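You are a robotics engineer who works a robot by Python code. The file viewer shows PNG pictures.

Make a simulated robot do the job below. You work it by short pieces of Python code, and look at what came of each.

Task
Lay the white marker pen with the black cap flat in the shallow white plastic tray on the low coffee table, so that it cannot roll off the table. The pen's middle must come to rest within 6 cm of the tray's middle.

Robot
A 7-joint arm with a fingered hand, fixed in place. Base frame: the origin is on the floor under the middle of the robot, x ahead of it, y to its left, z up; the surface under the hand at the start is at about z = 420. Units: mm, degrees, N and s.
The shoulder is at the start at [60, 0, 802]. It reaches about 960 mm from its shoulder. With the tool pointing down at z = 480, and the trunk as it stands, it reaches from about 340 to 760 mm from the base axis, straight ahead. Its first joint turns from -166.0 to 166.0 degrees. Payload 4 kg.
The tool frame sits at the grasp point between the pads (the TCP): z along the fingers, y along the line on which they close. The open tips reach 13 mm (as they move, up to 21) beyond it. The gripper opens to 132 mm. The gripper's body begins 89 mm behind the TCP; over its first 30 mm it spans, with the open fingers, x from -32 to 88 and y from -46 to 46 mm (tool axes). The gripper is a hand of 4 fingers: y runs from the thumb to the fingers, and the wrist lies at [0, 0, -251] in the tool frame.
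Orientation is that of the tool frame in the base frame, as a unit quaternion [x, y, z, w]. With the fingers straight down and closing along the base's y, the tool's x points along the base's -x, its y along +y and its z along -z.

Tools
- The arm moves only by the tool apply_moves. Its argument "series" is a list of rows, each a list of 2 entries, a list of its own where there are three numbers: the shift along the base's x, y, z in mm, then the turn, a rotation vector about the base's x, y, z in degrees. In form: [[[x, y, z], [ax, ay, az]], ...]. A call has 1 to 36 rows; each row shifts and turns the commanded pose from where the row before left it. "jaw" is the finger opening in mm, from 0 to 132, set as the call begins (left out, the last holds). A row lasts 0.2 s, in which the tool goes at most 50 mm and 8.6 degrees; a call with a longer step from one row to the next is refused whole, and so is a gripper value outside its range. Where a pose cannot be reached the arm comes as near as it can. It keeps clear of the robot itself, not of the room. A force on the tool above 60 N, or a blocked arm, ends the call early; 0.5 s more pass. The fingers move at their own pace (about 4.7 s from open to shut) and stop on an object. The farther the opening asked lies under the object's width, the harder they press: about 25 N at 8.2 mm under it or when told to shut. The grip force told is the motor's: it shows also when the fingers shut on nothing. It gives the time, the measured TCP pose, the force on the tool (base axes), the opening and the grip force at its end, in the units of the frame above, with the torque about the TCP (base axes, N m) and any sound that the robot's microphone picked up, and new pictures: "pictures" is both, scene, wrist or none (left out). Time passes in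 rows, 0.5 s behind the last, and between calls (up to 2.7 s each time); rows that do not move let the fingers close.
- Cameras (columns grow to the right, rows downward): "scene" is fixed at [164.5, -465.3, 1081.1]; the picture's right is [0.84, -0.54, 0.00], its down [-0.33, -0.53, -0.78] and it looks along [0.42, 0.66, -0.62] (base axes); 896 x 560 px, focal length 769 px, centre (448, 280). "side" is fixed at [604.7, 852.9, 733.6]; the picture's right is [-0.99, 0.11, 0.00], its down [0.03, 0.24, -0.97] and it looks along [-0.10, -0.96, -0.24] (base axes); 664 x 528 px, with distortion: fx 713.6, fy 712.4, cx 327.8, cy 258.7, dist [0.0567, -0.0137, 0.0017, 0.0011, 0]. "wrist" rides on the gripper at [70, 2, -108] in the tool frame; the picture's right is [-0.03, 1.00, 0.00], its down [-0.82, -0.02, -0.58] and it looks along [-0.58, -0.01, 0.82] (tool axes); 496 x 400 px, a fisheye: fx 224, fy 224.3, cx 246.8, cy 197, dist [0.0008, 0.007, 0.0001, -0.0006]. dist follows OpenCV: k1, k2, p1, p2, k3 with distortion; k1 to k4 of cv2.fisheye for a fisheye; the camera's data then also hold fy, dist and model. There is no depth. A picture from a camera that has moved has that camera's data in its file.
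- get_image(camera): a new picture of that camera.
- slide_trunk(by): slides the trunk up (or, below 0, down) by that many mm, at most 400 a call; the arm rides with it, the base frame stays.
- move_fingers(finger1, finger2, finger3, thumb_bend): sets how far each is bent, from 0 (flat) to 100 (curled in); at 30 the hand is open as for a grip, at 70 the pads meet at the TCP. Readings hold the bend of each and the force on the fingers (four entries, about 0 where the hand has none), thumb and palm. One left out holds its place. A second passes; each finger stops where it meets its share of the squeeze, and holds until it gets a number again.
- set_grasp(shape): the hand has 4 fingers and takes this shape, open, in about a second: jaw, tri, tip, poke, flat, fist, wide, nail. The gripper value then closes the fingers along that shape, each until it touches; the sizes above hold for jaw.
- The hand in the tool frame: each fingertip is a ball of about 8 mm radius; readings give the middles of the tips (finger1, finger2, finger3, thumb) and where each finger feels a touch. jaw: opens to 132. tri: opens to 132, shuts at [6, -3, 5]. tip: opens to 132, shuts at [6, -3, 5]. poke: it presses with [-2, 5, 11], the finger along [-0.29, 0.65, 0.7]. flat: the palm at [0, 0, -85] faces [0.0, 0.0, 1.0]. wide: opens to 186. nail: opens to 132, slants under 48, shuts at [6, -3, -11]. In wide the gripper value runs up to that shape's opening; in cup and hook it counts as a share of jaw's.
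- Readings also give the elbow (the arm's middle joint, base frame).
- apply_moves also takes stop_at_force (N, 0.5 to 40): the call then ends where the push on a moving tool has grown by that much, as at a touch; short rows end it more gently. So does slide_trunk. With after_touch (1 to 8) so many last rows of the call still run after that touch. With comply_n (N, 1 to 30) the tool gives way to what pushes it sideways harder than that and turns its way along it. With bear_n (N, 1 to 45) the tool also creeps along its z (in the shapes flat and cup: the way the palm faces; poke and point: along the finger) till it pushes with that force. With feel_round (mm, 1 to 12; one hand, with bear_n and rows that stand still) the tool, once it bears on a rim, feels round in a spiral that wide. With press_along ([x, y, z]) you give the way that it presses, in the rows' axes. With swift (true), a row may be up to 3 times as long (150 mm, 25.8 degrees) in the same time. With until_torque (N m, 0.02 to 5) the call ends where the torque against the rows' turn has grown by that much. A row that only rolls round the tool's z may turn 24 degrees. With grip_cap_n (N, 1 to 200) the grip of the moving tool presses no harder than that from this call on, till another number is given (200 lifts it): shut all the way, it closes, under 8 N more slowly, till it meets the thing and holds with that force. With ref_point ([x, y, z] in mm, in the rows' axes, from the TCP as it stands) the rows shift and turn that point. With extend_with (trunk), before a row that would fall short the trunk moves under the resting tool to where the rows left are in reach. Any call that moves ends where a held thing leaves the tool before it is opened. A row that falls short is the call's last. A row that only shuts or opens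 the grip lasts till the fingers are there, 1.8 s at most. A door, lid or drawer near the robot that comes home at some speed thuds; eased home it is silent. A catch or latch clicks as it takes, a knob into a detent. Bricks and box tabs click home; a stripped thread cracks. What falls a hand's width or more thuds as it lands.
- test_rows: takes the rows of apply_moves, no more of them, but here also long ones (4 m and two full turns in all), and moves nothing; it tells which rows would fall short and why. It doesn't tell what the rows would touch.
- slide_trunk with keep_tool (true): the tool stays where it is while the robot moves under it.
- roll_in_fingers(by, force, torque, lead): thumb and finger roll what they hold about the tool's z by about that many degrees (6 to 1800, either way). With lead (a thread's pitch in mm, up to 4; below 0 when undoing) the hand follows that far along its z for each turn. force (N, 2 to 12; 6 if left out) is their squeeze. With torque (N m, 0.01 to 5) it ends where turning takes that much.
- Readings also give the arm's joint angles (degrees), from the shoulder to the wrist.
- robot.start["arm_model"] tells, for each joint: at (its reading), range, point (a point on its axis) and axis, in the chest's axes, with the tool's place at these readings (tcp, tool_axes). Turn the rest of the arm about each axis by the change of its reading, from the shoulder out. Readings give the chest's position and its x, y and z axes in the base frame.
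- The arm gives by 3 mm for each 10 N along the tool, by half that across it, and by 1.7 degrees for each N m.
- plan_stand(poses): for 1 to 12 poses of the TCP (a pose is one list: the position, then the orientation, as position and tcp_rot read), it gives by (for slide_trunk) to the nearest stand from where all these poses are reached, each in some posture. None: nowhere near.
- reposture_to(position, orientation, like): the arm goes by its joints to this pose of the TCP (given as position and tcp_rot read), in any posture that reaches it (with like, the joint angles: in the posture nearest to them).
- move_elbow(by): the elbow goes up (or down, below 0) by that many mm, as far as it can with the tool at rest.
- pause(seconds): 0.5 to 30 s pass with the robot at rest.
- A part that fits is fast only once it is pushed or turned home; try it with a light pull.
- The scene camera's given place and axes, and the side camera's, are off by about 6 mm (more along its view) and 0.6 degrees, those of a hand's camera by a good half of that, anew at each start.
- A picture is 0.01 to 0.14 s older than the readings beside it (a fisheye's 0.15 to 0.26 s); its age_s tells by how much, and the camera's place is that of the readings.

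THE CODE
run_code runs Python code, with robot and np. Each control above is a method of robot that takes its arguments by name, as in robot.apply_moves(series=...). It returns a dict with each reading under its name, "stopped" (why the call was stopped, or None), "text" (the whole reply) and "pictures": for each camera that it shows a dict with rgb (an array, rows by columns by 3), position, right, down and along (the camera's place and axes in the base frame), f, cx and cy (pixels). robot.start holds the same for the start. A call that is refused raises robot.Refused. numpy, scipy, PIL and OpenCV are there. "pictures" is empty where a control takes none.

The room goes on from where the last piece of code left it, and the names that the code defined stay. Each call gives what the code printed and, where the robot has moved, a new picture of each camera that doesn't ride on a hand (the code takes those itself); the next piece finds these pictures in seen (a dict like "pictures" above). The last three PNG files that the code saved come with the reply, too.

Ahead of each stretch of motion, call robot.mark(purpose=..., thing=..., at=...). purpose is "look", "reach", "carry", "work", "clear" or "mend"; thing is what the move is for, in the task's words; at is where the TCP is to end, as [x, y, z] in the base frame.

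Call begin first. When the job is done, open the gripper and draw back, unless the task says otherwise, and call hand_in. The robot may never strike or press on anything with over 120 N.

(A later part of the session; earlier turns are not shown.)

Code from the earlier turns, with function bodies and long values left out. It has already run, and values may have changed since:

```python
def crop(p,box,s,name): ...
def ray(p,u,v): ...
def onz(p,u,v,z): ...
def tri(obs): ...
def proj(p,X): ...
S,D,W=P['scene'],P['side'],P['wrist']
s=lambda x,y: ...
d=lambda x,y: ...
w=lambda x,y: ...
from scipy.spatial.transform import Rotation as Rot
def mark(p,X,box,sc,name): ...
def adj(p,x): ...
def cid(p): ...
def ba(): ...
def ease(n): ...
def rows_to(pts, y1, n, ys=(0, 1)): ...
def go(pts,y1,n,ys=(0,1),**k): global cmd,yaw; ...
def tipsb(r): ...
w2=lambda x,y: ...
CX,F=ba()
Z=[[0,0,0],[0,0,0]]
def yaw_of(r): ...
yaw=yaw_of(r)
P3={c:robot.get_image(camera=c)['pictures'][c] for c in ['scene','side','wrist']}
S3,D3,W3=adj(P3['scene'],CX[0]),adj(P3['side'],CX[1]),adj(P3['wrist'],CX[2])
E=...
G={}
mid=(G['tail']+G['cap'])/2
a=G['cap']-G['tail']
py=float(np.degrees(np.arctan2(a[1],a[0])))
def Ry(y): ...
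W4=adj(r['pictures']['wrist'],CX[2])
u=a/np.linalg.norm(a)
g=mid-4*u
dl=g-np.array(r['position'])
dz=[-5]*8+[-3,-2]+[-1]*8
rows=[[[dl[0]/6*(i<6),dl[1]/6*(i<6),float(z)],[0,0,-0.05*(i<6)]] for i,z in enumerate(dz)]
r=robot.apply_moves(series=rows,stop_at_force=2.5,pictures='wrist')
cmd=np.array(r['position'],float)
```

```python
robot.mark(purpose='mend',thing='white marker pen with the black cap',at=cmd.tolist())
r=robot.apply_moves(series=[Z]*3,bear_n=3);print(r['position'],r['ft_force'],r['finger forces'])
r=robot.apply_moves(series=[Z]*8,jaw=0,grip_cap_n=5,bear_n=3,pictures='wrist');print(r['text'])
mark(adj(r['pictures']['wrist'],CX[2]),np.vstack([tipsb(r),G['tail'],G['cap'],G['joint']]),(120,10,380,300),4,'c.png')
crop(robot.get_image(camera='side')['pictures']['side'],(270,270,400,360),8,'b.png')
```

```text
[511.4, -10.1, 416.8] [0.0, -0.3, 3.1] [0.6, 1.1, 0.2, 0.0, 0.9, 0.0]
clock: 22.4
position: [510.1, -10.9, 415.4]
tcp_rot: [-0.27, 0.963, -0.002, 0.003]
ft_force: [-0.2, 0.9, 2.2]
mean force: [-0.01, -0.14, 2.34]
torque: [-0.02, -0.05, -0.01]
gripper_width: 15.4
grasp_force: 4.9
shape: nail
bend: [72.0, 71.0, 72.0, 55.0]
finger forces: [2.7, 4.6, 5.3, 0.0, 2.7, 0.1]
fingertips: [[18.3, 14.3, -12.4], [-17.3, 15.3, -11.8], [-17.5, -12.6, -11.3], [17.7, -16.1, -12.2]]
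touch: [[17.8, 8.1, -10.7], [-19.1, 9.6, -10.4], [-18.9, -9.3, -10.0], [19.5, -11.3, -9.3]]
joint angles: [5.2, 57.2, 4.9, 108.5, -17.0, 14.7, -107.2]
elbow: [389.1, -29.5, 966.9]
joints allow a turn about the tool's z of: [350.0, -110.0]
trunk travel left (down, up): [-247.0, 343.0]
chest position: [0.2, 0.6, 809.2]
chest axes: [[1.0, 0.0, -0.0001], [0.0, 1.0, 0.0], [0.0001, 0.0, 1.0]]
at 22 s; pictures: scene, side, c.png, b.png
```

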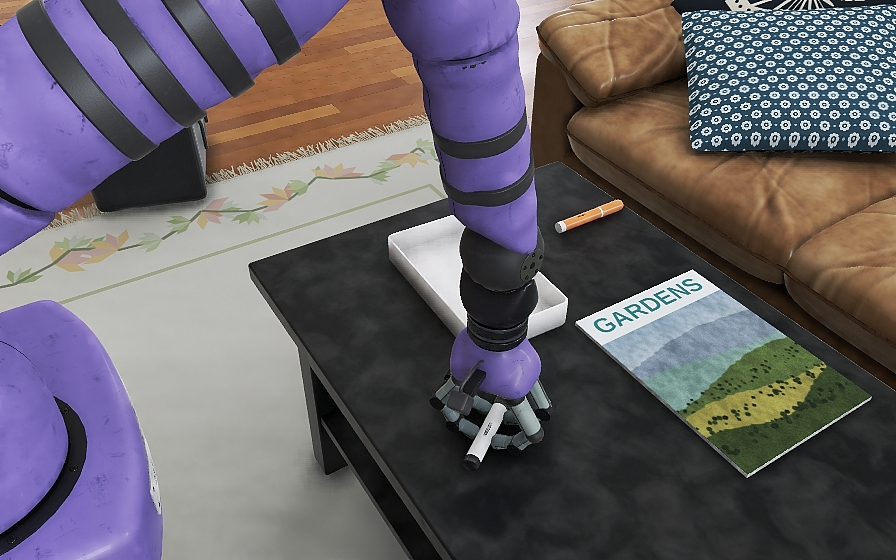

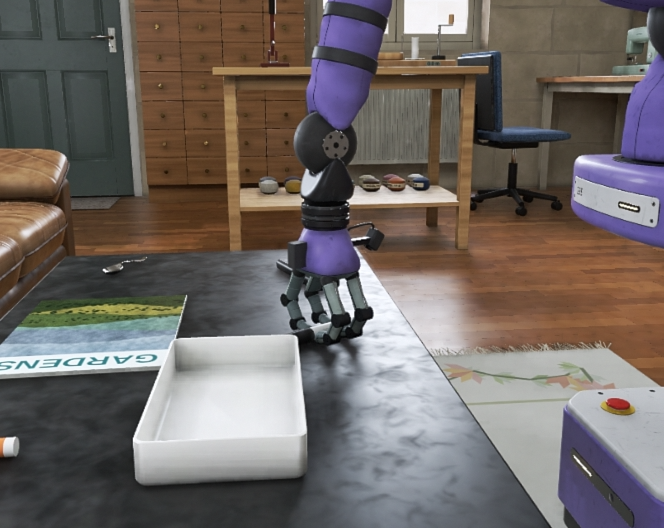

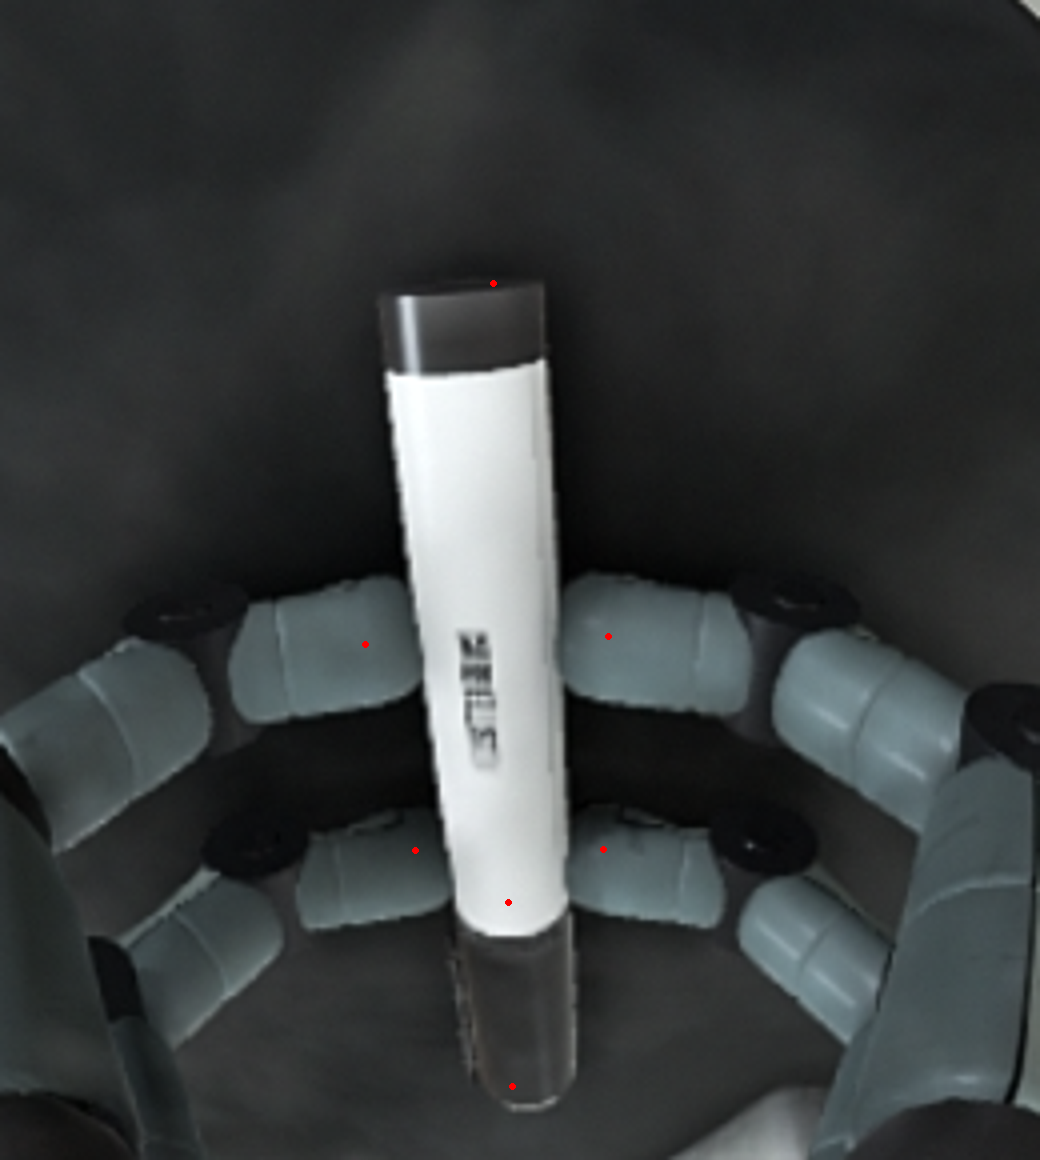

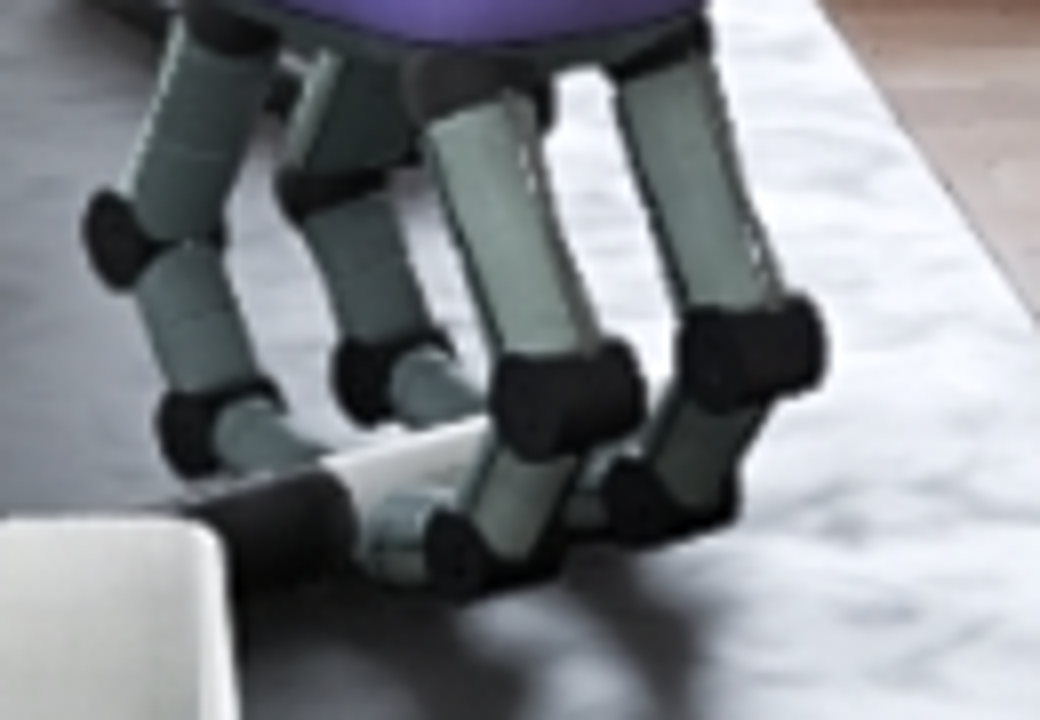

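```python
cmd=np.array(r['position'],float)
robot.mark(purpose='carry',thing='white marker pen with the black cap',at=(cmd+[0,0,44]).tolist())
r=robot.apply_moves(series=[[[0,0,4],[0,0,0]]]+[[[0,0,8],[0,0,0]]]*5,pictures='wrist');print(r['text'])
mark(adj(r['pictures']['wrist'],CX[2]),tipsb(r),(120,10,380,300),4,'c.png')
crop(robot.get_image(camera='side')['pictures']['side'],(270,250,400,350),8,'b.png')
```

```text
clock: 24.0
position: [511.2, -10.5, 458.4]
tcp_rot: [-0.27, 0.963, -0.002, 0.002]
ft_force: [-0.2, 0.2, -0.5]
torque: [0.01, 0.04, 0.01]
gripper_width: 15.1
grasp_force: 4.9
shape: nail
bend: [72.0, 71.0, 72.0, 55.0]
finger forces: [2.4, 3.6, 3.8, 0.1, 2.2, 0.0]
fingertips: [[18.3, 14.3, -12.4], [-17.3, 15.3, -11.8], [-17.6, -12.6, -10.7], [17.7, -16.1, -12.2]]
touch: [[18.1, 8.1, -12.6], [-19.0, 8.3, -11.8], [-18.5, -6.9, -12.1], [18.9, -8.8, -11.7]]
joint angles: [6.6, 51.2, 6.7, 110.8, -17.0, 18.7, -107.4]
elbow: [370.9, -31.1, 1002.3]
joints allow a turn about the tool's z of: [350.0, -110.0]
trunk travel left (down, up): [-247.0, 343.0]
chest position: [0.3, 0.6, 809.1]
chest axes: [[1.0, 0.0, -0.0003], [0.0, 1.0, 0.0], [0.0003, 0.0, 1.0]]
at 24 s; pictures: scene, side, c.png, b.png
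```

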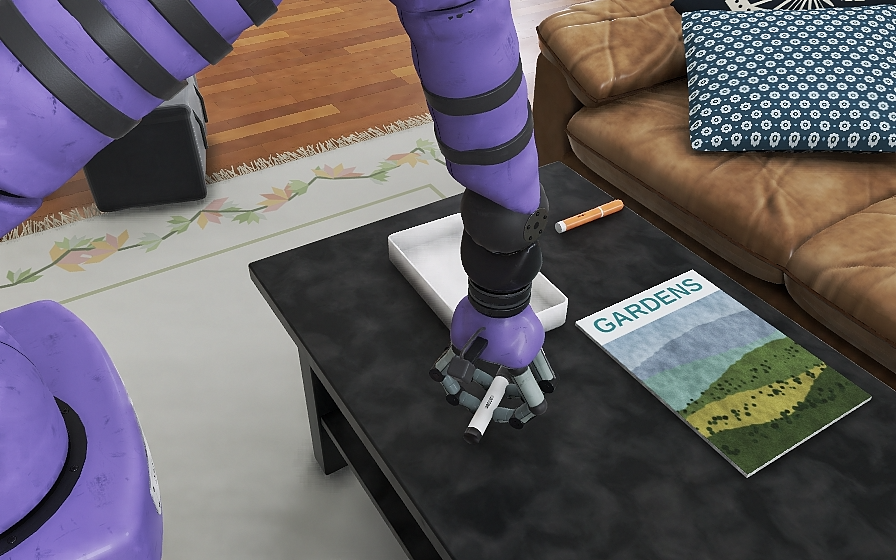

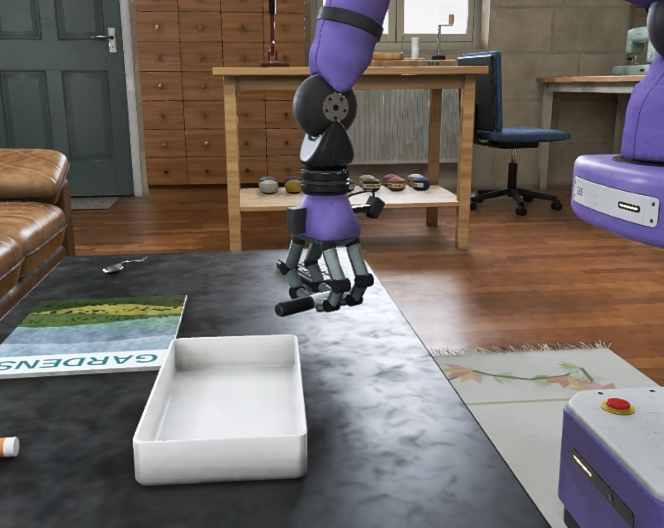

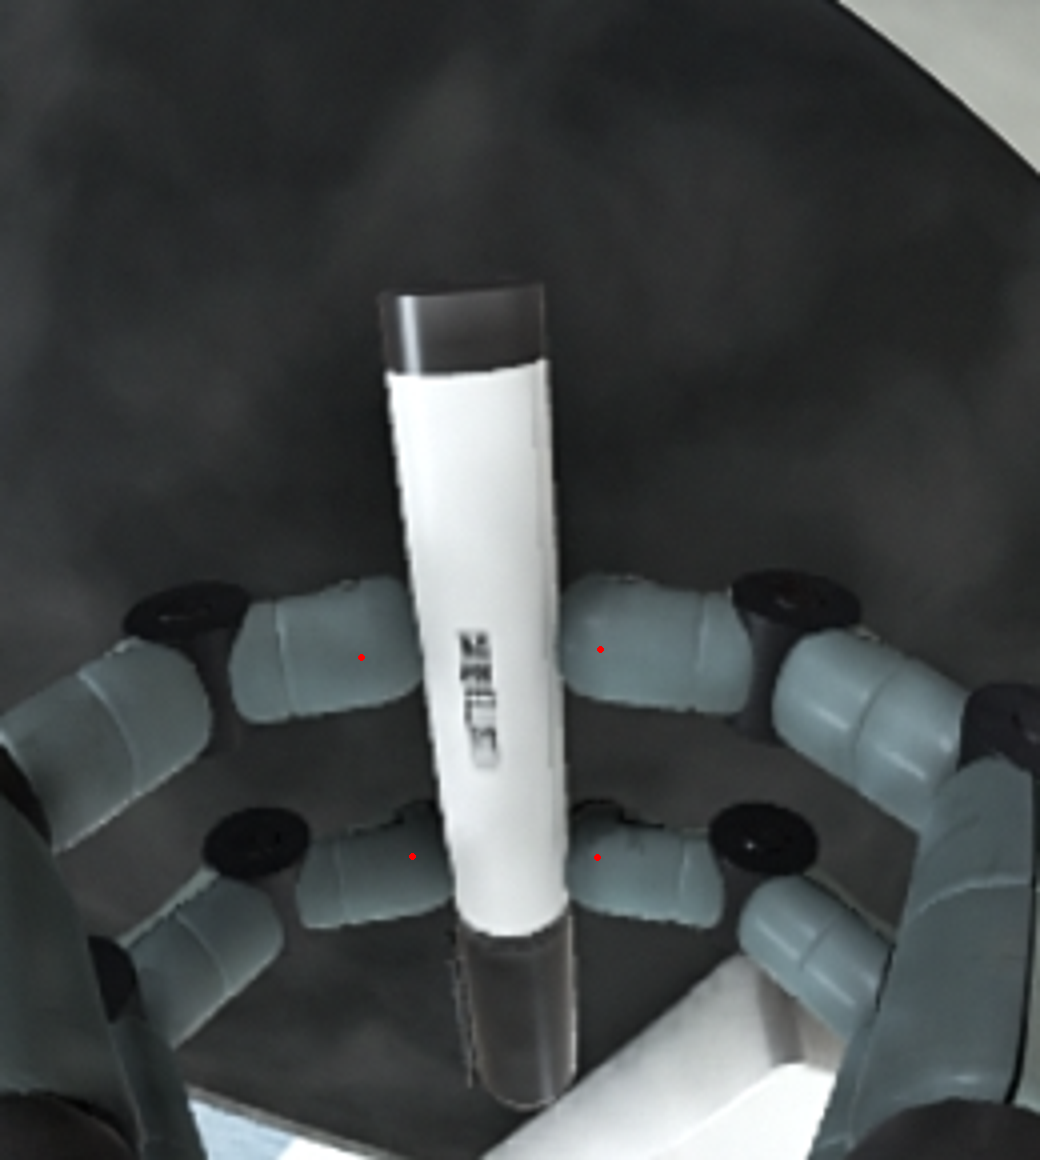

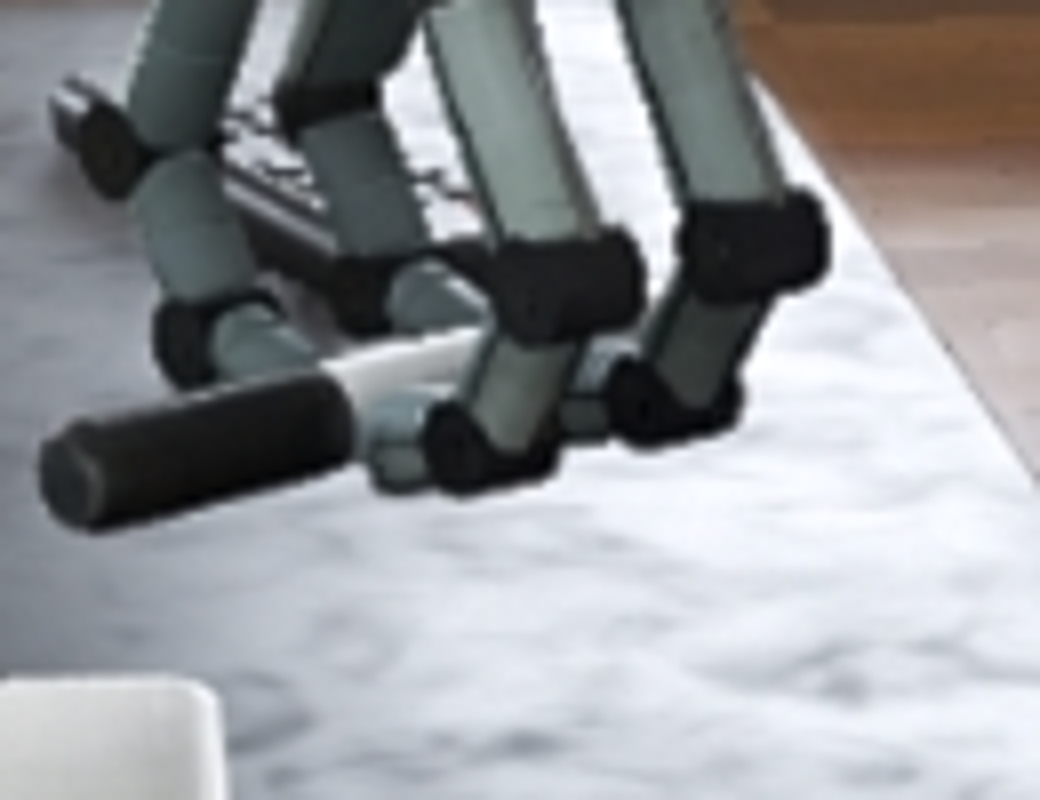

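```python
r5=r
P5={c:robot.get_image(camera=c)['pictures'][c] for c in ['scene','side','wrist']}
crop(P5['scene'],(415,320,575,460),7,'a.png')
crop(P5['side'],(265,225,385,325),9,'b.png')
crop(P5['wrist'],(60,100,440,340),3,'c.png')
```

```text
at 24 s; pictures: a.png, b.png, c.png
```

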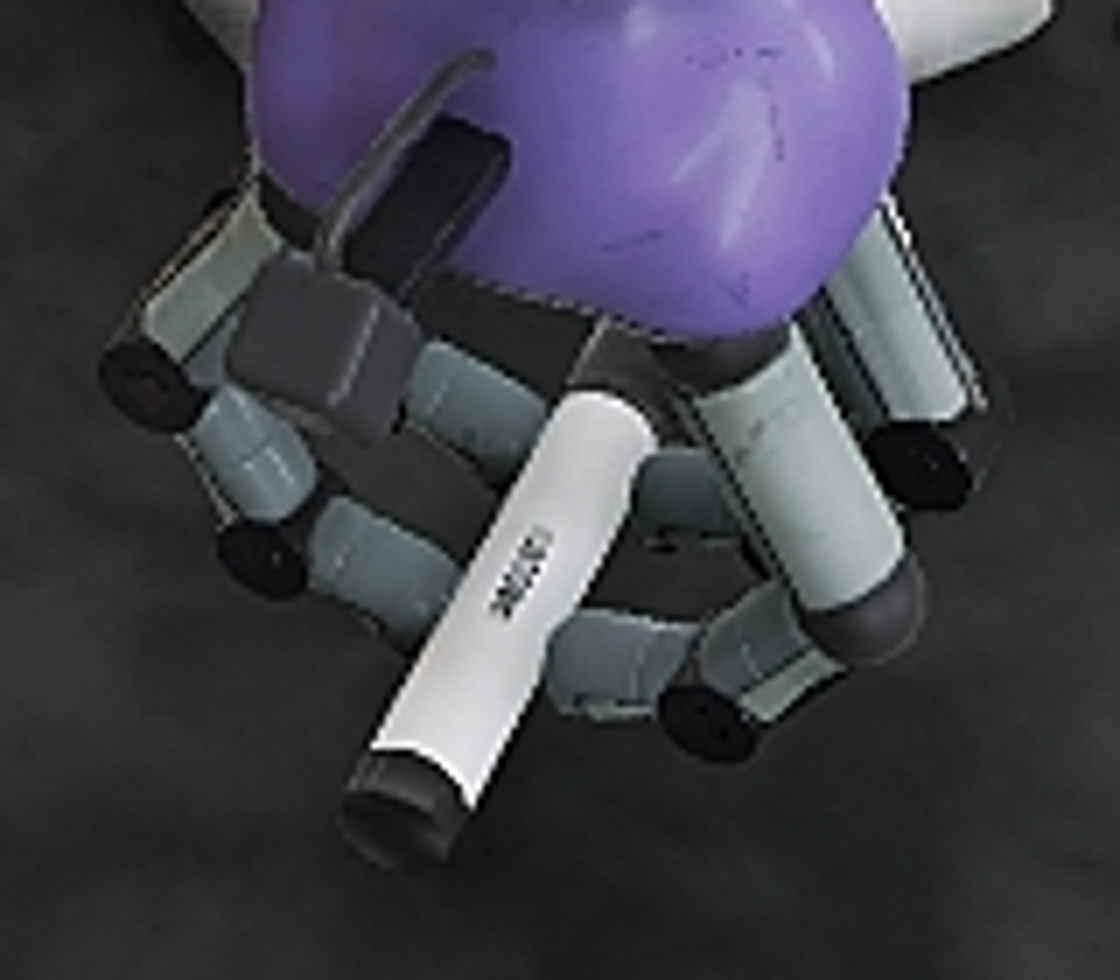

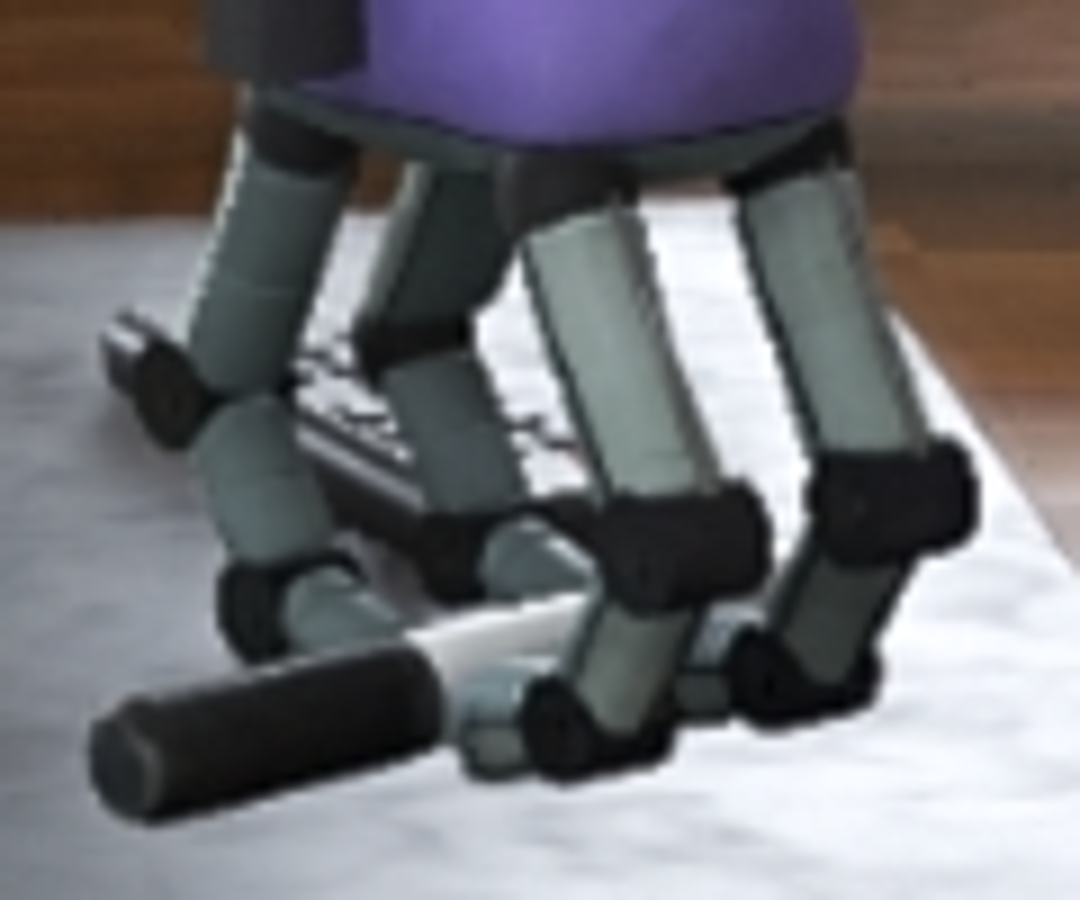

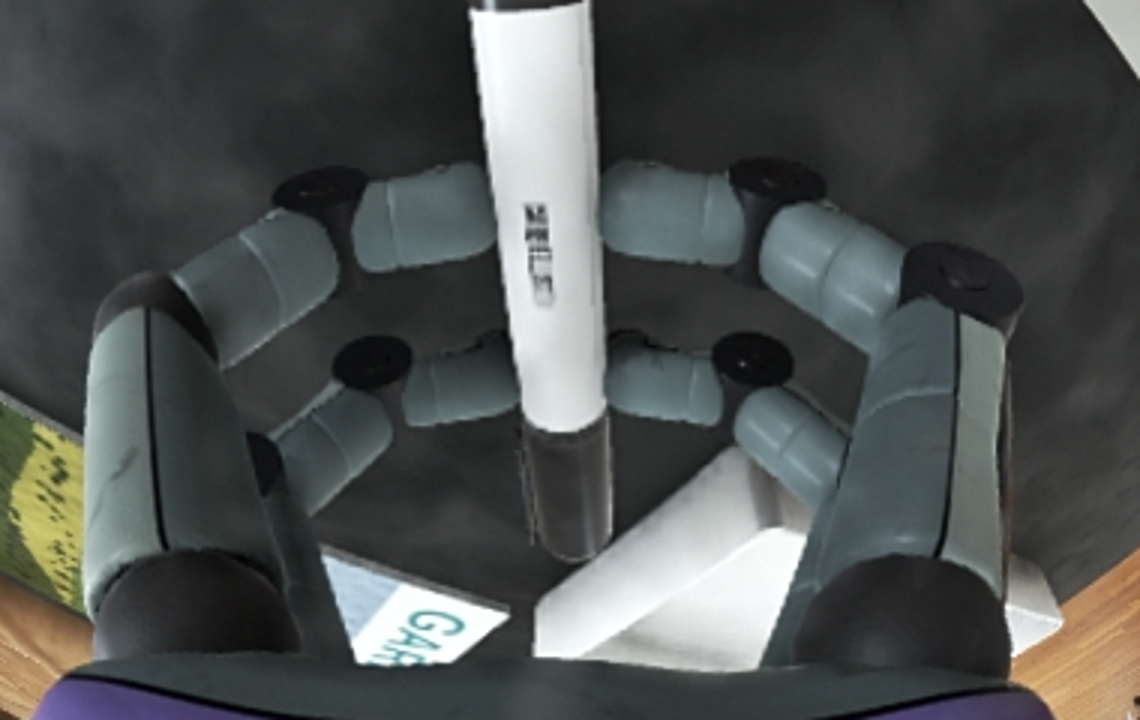

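```python
S5,D5,W5=adj(P5['scene'],CX[0]),adj(P5['side'],CX[1]),adj(P5['wrist'],CX[2])
Rr=Rot.from_quat(r5['tcp_rot']);p5=np.array(r5['position'])
def tool(X):return Rr.inv().apply(X-p5)
def ontx(p,u,v,x):
    o,d_=ray(p,u,v);o=tool(o);d_=Rr.inv().apply(d_);return o+d_*(x-o[0])/d_[0]
for n,a_,b_ in [('f1 mid',(148,385),(960,277)),('f1 dist',(262,558),(778,178)),('th dist',(710,720),(318,187))]:
    X,e=tri([(S5,415+a_[0]/7,320+a_[1]/7),(W5,60+b_[0]/3,100+b_[1]/3)]);print(n,tool(X),e)
print('f1 mid outer',ontx(S5,415+99/7,320+370/7,29.5),ontx(W5,60+1023/3,100+290/3,29.5))
print('f3 mid',ontx(S5,415+922/7,320+465/7,-6.5),ontx(S5,415+973/7,320+480/7,-6.5))
print('thumb mid',ontx(S5,415+865/7,320+603/7,18),ontx(S5,415+925/7,320+620/7,18))
Sa,Da=adj(S,CX[0]),adj(D,CX[1])
for z in [458,460]:
    print(z)
    print(' near',[onz(Sa,*s(*q)[1:],z) for q in [(150,303),(470,672)]],[onz(Da,*d(*q)[1:],z) for q in [(938,200),(974,560)]])
    print(' far',[onz(Sa,*s(*q)[1:],z) for q in [(560,145),(940,500)]],[onz(Da,*d(*q)[1:],z) for q in [(296,200),(150,570)]])
    print(' wrist',[onz(W3,60+q[0]/3,q[1]/3,z) for q in [(680,635),(840,780),(580,643),(440,752),(440,810),(600,892)]])
```

```text
f1 mid [ 28.5  55.  -47.8] [0.8, 0.8]
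f1 dist [ 31.5  34.6 -24.5] [0.1, 0.1]
th dist [ 28.6 -35.8 -20.6] [1.1, 1.1]
f1 mid outer [ 29.5  62.7 -49.4] [ 29.5  63.1 -51.1]
f3 mid [ -6.5 -53.3 -50.3] [ -6.5 -61.1 -50.9]
thumb mid [ 18.  -54.4 -45.6] [ 18.  -63.5 -46.6]
458
 near [array([563. , 288.3, 458. ]), array([555.6, 117.2, 458. ])] [array([554.9, 125.9, 458. ]), array([560.9, 293.3, 458. ])]
 far [array([700.9, 293.4, 458. ]), array([693.6, 109.3, 458. ])] [array([691.3, 109.6, 458. ]), array([698. , 280.3, 458. ])]
 wrist [array([553.9, 110. , 458. ]), array([560.1, 232.5, 458. ]), array([579.8,  86.5, 458. ]), array([661. ,  84.5, 458. ]), array([694.7, 108.2, 458. ]), array([699.2, 214.7, 458. ])]
460
 near [array([561.7, 285.9, 460. ]), array([554.4, 115.4, 460. ])] [array([555.2, 131. , 460. ]), array([561.2, 297.3, 460. ])]
 far [array([699.2, 291. , 460. ]), array([691.9, 107.5, 460. ])] [array([690.7, 114.9, 460. ]), array([697.4, 284.4, 460. ])]
 wrist [array([553. , 108.5, 460. ]), array([559.1, 229.7, 460. ]), array([578.6,  85.3, 460. ]), array([658.9,  83.4, 460. ]), array([692.3, 106.7, 460. ]), array([696.6, 212.1, 460. ])]
at 24 s; pictures: none, as the robot has not moved
```

```python
cmd=np.array(r5['position'],float);yaw=yaw_of(r5)
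pts=[[cmd[0],cmd[1],505],[cmd[0]+25,cmd[1]+45,505],[627,199,510],[627,199,495],[627,199,458]]
rows=rows_to(pts,87.8,20,(0.05,0.8))
X=cmd+np.cumsum([a_ for a_,b_ in rows],0);print(X[::2])
t=robot.test_rows(series=rows+[[[0,0,-42],[0,0,0]]])['text'];print(t)
if t.startswith('every row'):
    robot.mark(purpose='carry',thing='white marker pen with the black cap',at=[627,199,419])
    r=go(pts,87.8,20,(0.05,0.8),pictures='wrist')
    W6=adj(r['pictures']['wrist'],CX[2])
    rim=[[555+7.4*t_/171,116+t_,459] for t_ in range(-20,200,20)]+[[692.5+7.4*t_/183,108+t_,459] for t_ in range(-20,200,20)]
    mark(W6,np.array(rim),(40,0,460,330),3,'c.png')
    crop(robot.get_image(camera='side')['pictures']['side'],(110,270,330,500),4,'b.png')
```

```text
[[511.2 -10.5 460.1]
 [512.2  -8.7 470.9]
 [518.3   2.3 485.2]
 [534.7  32.  496.4]
 [561.7  80.8 501.8]
 [591.4 134.6 500.8]
 [613.7 174.9 493.7]
 [624.2 194.  481.7]
 [626.8 198.7 468.4]
 [627.  199.  459.3]]
every row is in reach
fingertips at the last pose, as now bent (base frame): [[611.0, 181.0, 428.0], [612.0, 217.0, 428.0], [640.0, 216.0, 427.0], [641.0, 180.0, 428.0]]
clock: 28.7
position: [625.9, 198.7, 457.9]
tcp_rot: [-0.692, 0.722, 0.001, -0.001]
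ft_force: [-0.4, -0.2, -0.3]
torque: [-0.05, 0.0, -0.01]
gripper_width: 15.1
grasp_force: 5.1
shape: nail
bend: [72.0, 71.0, 72.0, 55.0]
finger forces: [2.5, 3.7, 3.8, 0.0, 2.1, 0.0]
fingertips: [[18.3, 14.3, -12.4], [-17.3, 15.3, -11.8], [-17.6, -12.6, -10.7], [17.7, -16.1, -12.2]]
touch: [[17.5, 8.6, -12.3], [-18.2, 8.8, -12.1], [-17.8, -8.7, -12.2], [19.9, -8.5, -11.9]]
joint angles: [-6.7, 67.4, 22.5, 72.8, -29.8, 45.5, -139.9]
elbow: [408.0, 58.4, 907.4]
joints allow a turn about the tool's z of: [360.0, -40.0]
trunk travel left (down, up): [-247.0, 343.0]
chest position: [1.1, -0.3, 808.2]
chest axes: [[1.0, 0.0, -0.0003], [0.0, 1.0, -0.0002], [0.0003, 0.0002, 1.0]]
at 29 s; pictures: scene, side, c.png, b.png
```

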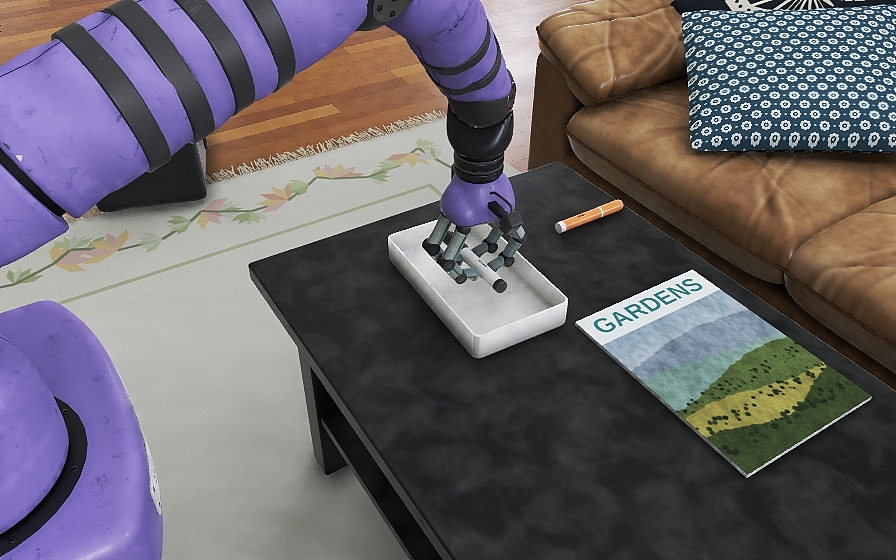

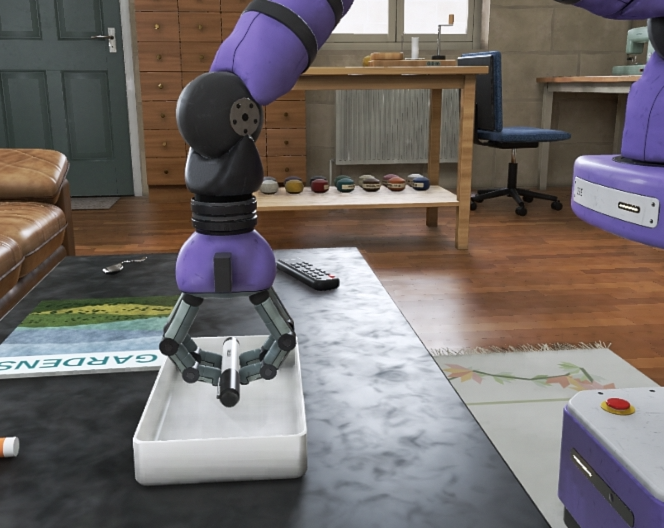

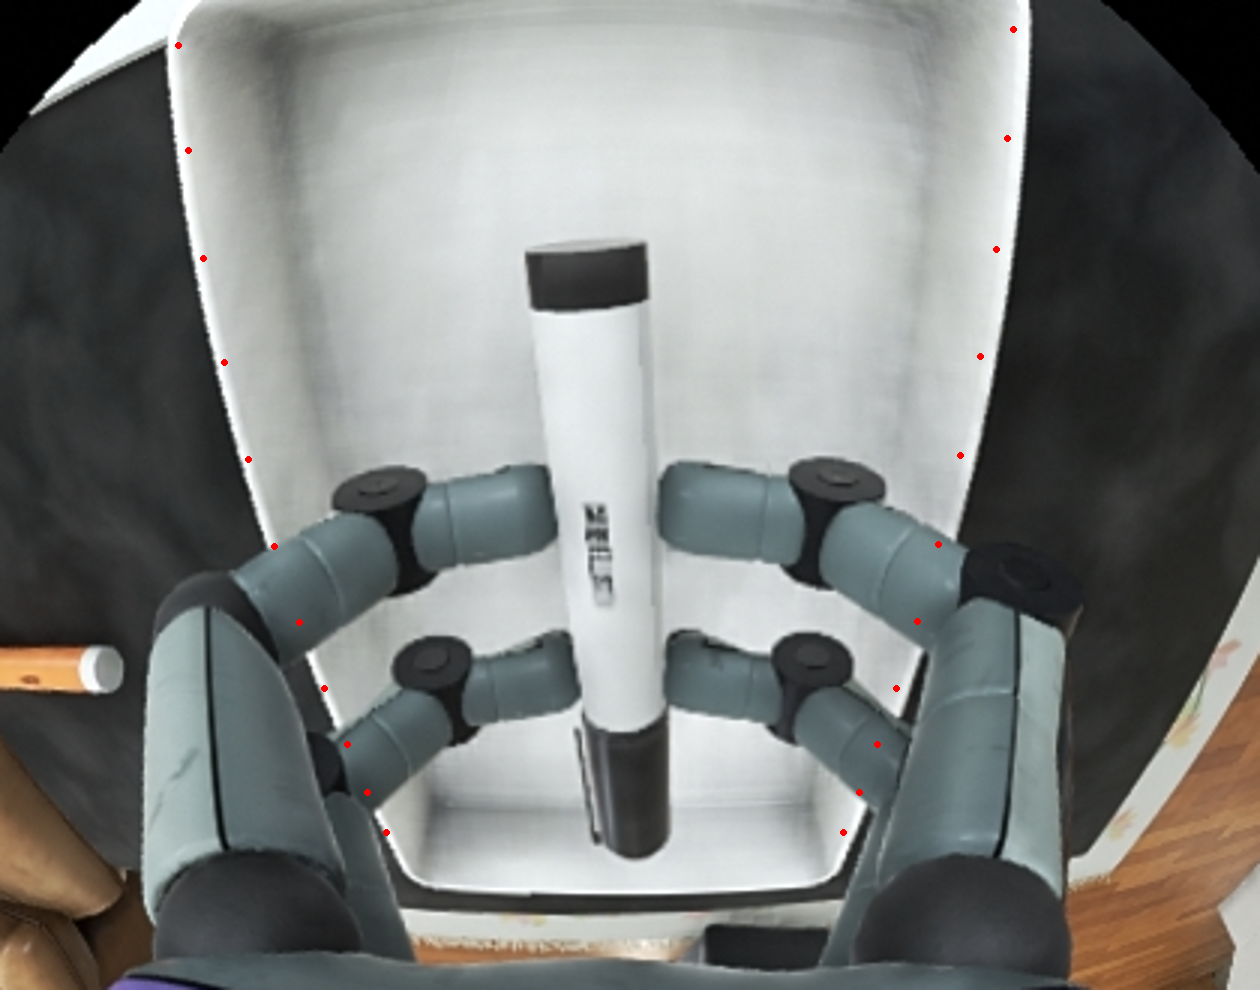

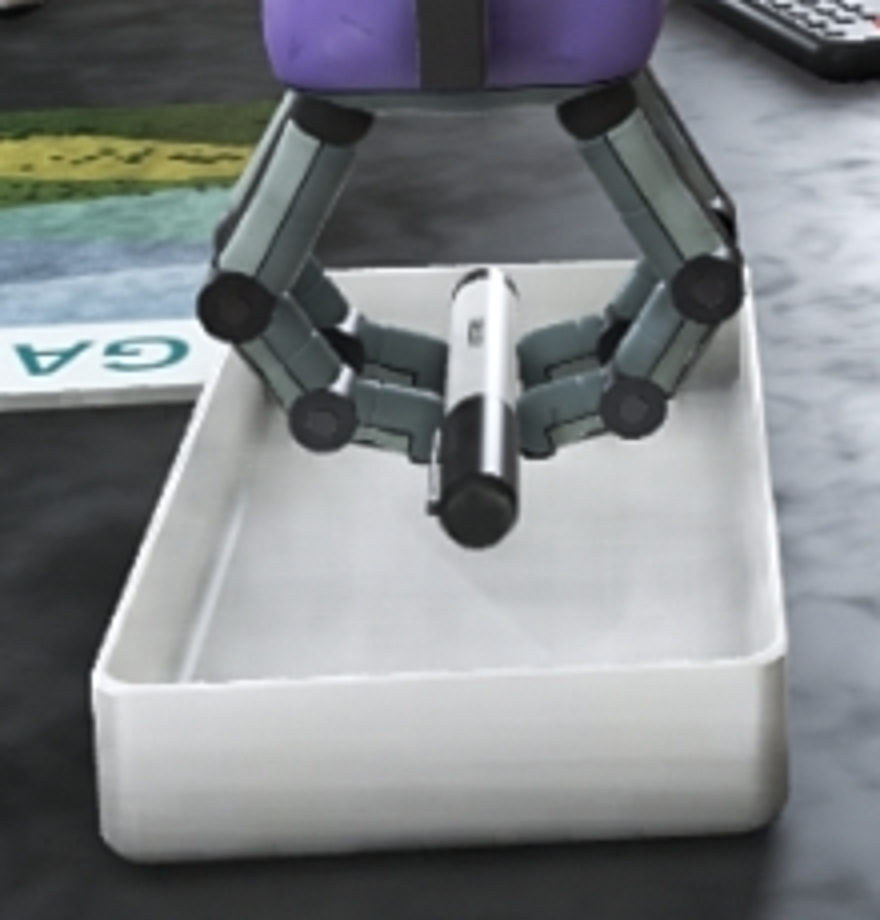

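```python
robot.mark(purpose='carry',thing='white marker pen with the black cap',at=[626,199,418])
dz=[-5]*6+[-3,-2]+[-1]*8
r=robot.apply_moves(series=[[[0,0,z],[0,0,0]] for z in dz],stop_at_force=2,pictures='wrist');print(r['text'])
crop(r['pictures']['wrist'],(40,0,460,330),2,'c.png')
crop(robot.get_image(camera='side')['pictures']['side'],(110,270,330,500),4,'b.png')
```

```text
clock: 31.7
position: [626.9, 198.3, 419.4]
tcp_rot: [-0.692, 0.722, 0.001, -0.001]
ft_force: [-0.2, 0.3, 0.6]
torque: [0.04, 0.0, 0.0]
gripper_width: 15.1
grasp_force: 4.5
shape: nail
bend: [72.0, 71.0, 72.0, 55.0]
finger forces: [2.4, 3.8, 4.6, 0.1, 2.1, 0.0]
fingertips: [[18.3, 14.3, -12.4], [-17.3, 15.3, -11.8], [-17.8, -14.1, -11.8], [17.7, -16.1, -12.2]]
touch: [[18.2, 7.5, -11.7], [-18.5, 9.0, -12.1], [-17.8, -7.9, -10.7], [19.4, -8.5, -12.3]]
joint angles: [-7.4, 71.8, 21.6, 70.5, -30.7, 43.3, -139.7]
elbow: [418.6, 60.3, 883.4]
joints allow a turn about the tool's z of: [360.0, -40.0]
trunk travel left (down, up): [-246.0, 344.0]
chest position: [1.1, -0.4, 808.2]
chest axes: [[1.0, 0.0, -0.0002], [0.0, 1.0, -0.0001], [0.0002, 0.0001, 1.0]]
stopped in row 13: the force on the tool changed by as much as was asked; the commanded pose now lies on the row's line, as far along as the tool got
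at 32 s; pictures: scene, side, c.png, b.png
```

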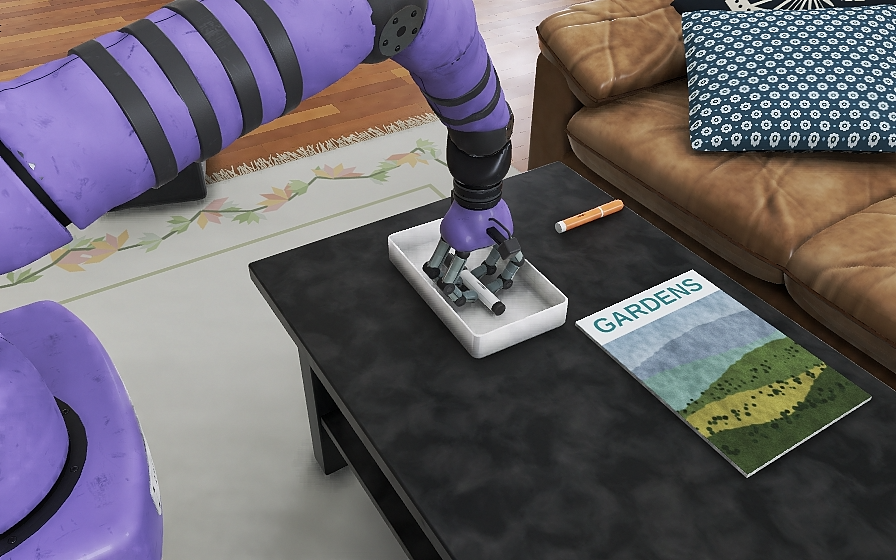

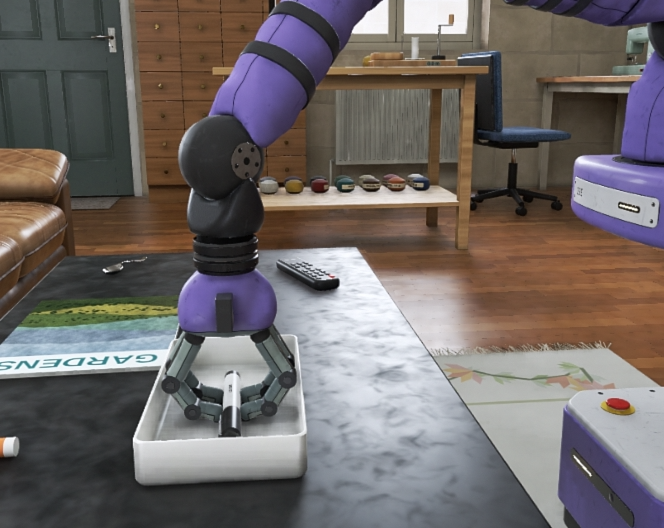

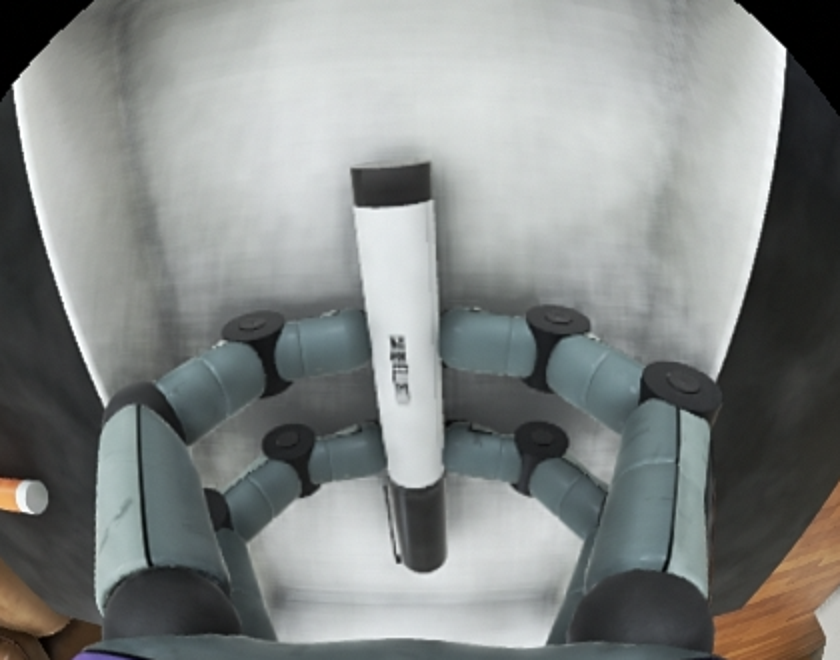

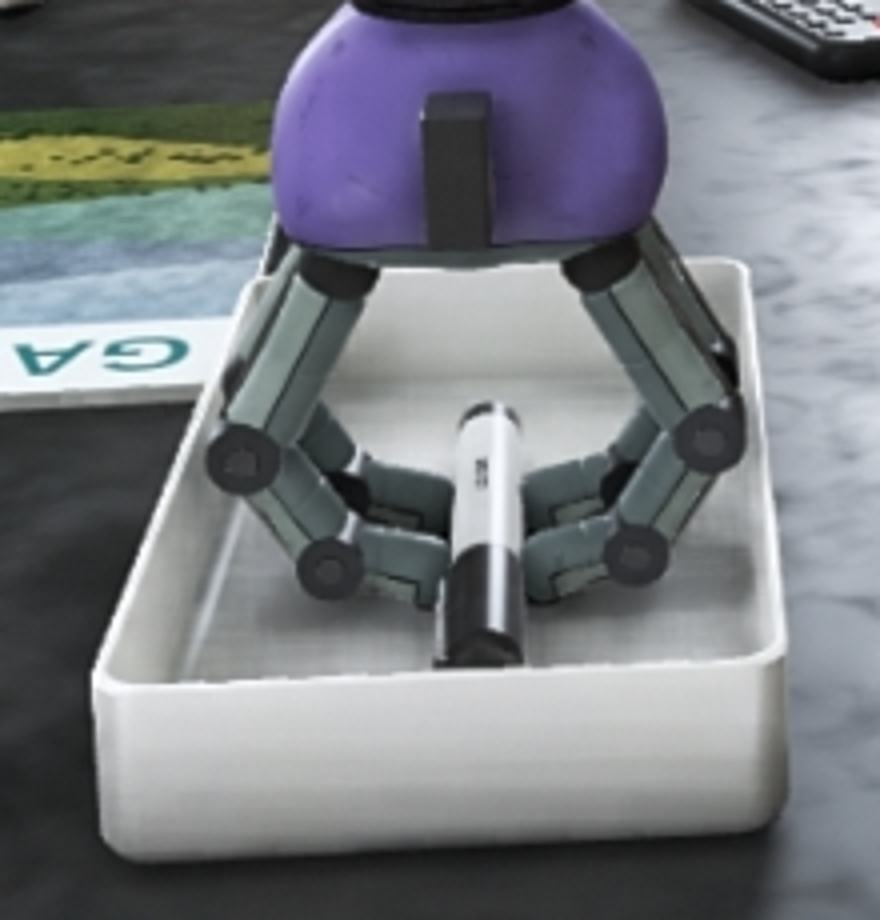

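```python
cmd=np.array(r['position'],float)
robot.mark(purpose='clear',thing='white marker pen with the black cap',at=[627,198,590])
r=robot.apply_moves(series=[[[0,0,0.4],[0,0,0]]]*3,jaw=28,pictures='wrist')
print(r['gripper_width'],r['finger forces'],r['ft_force'],r['fingertips'])
crop(r['pictures']['wrist'],(40,0,460,330),2,'a.png')
if r['gripper_width']>24 and max(r['finger forces'])<1.0:
    cmd=np.array(r['position'],float)
    r=robot.apply_moves(series=[[[0,0,z],[0,0,0]] for z in (4,8,12,16,20)]);print(r['stopped'],r['position'])
    cmd=np.array(r['position'],float)
    if not r['stopped']:
        r=go([[cmd[0],cmd[1],590]],yaw,8,jaw=80,pictures='wrist')
        crop(r['pictures']['wrist'],(40,0,460,330),3,'c.png')
        crop(robot.get_image(camera='scene')['pictures']['scene'],(370,190,590,380),5,'b.png')
```

```text
27.5 [0.6, 0.1, 0.9, 0.0, 0.3, 0.0] [0.5, 0.8, 2.1] [[18.2, 21.5, -11.0], [-18.4, 22.1, -11.1], [-17.6, -21.5, -12.2], [17.3, -22.3, -11.4]]
None [624.8, 197.9, 481.2]
clock: 37.0
position: [627.0, 197.7, 590.7]
tcp_rot: [-0.691, 0.723, 0.001, -0.001]
ft_force: [-0.5, -0.4, 0.0]
torque: [0.01, -0.03, 0.03]
gripper_width: 79.0
grasp_force: 0.1
shape: nail
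bend: [46.0, 46.0, 46.0, 47.0]
finger forces: [0.0, 0.0, 0.0, 0.0, 0.0, 0.0]
fingertips: [[17.5, 48.2, 5.6], [-17.9, 47.2, 4.8], [-17.9, -47.6, 5.2], [18.3, -48.2, 5.0]]
joint angles: [-3.9, 54.5, 27.3, 75.1, -26.5, 56.8, -141.6]
elbow: [375.7, 39.7, 990.9]
joints allow a turn about the tool's z of: [360.0, -40.0]
trunk travel left (down, up): [-246.0, 344.0]
chest position: [1.1, -0.3, 808.2]
chest axes: [[1.0, 0.0, -0.0002], [0.0, 1.0, -0.0001], [0.0002, 0.0001, 1.0]]
at 37 s; pictures: scene, side, a.png, c.png, b.png
```

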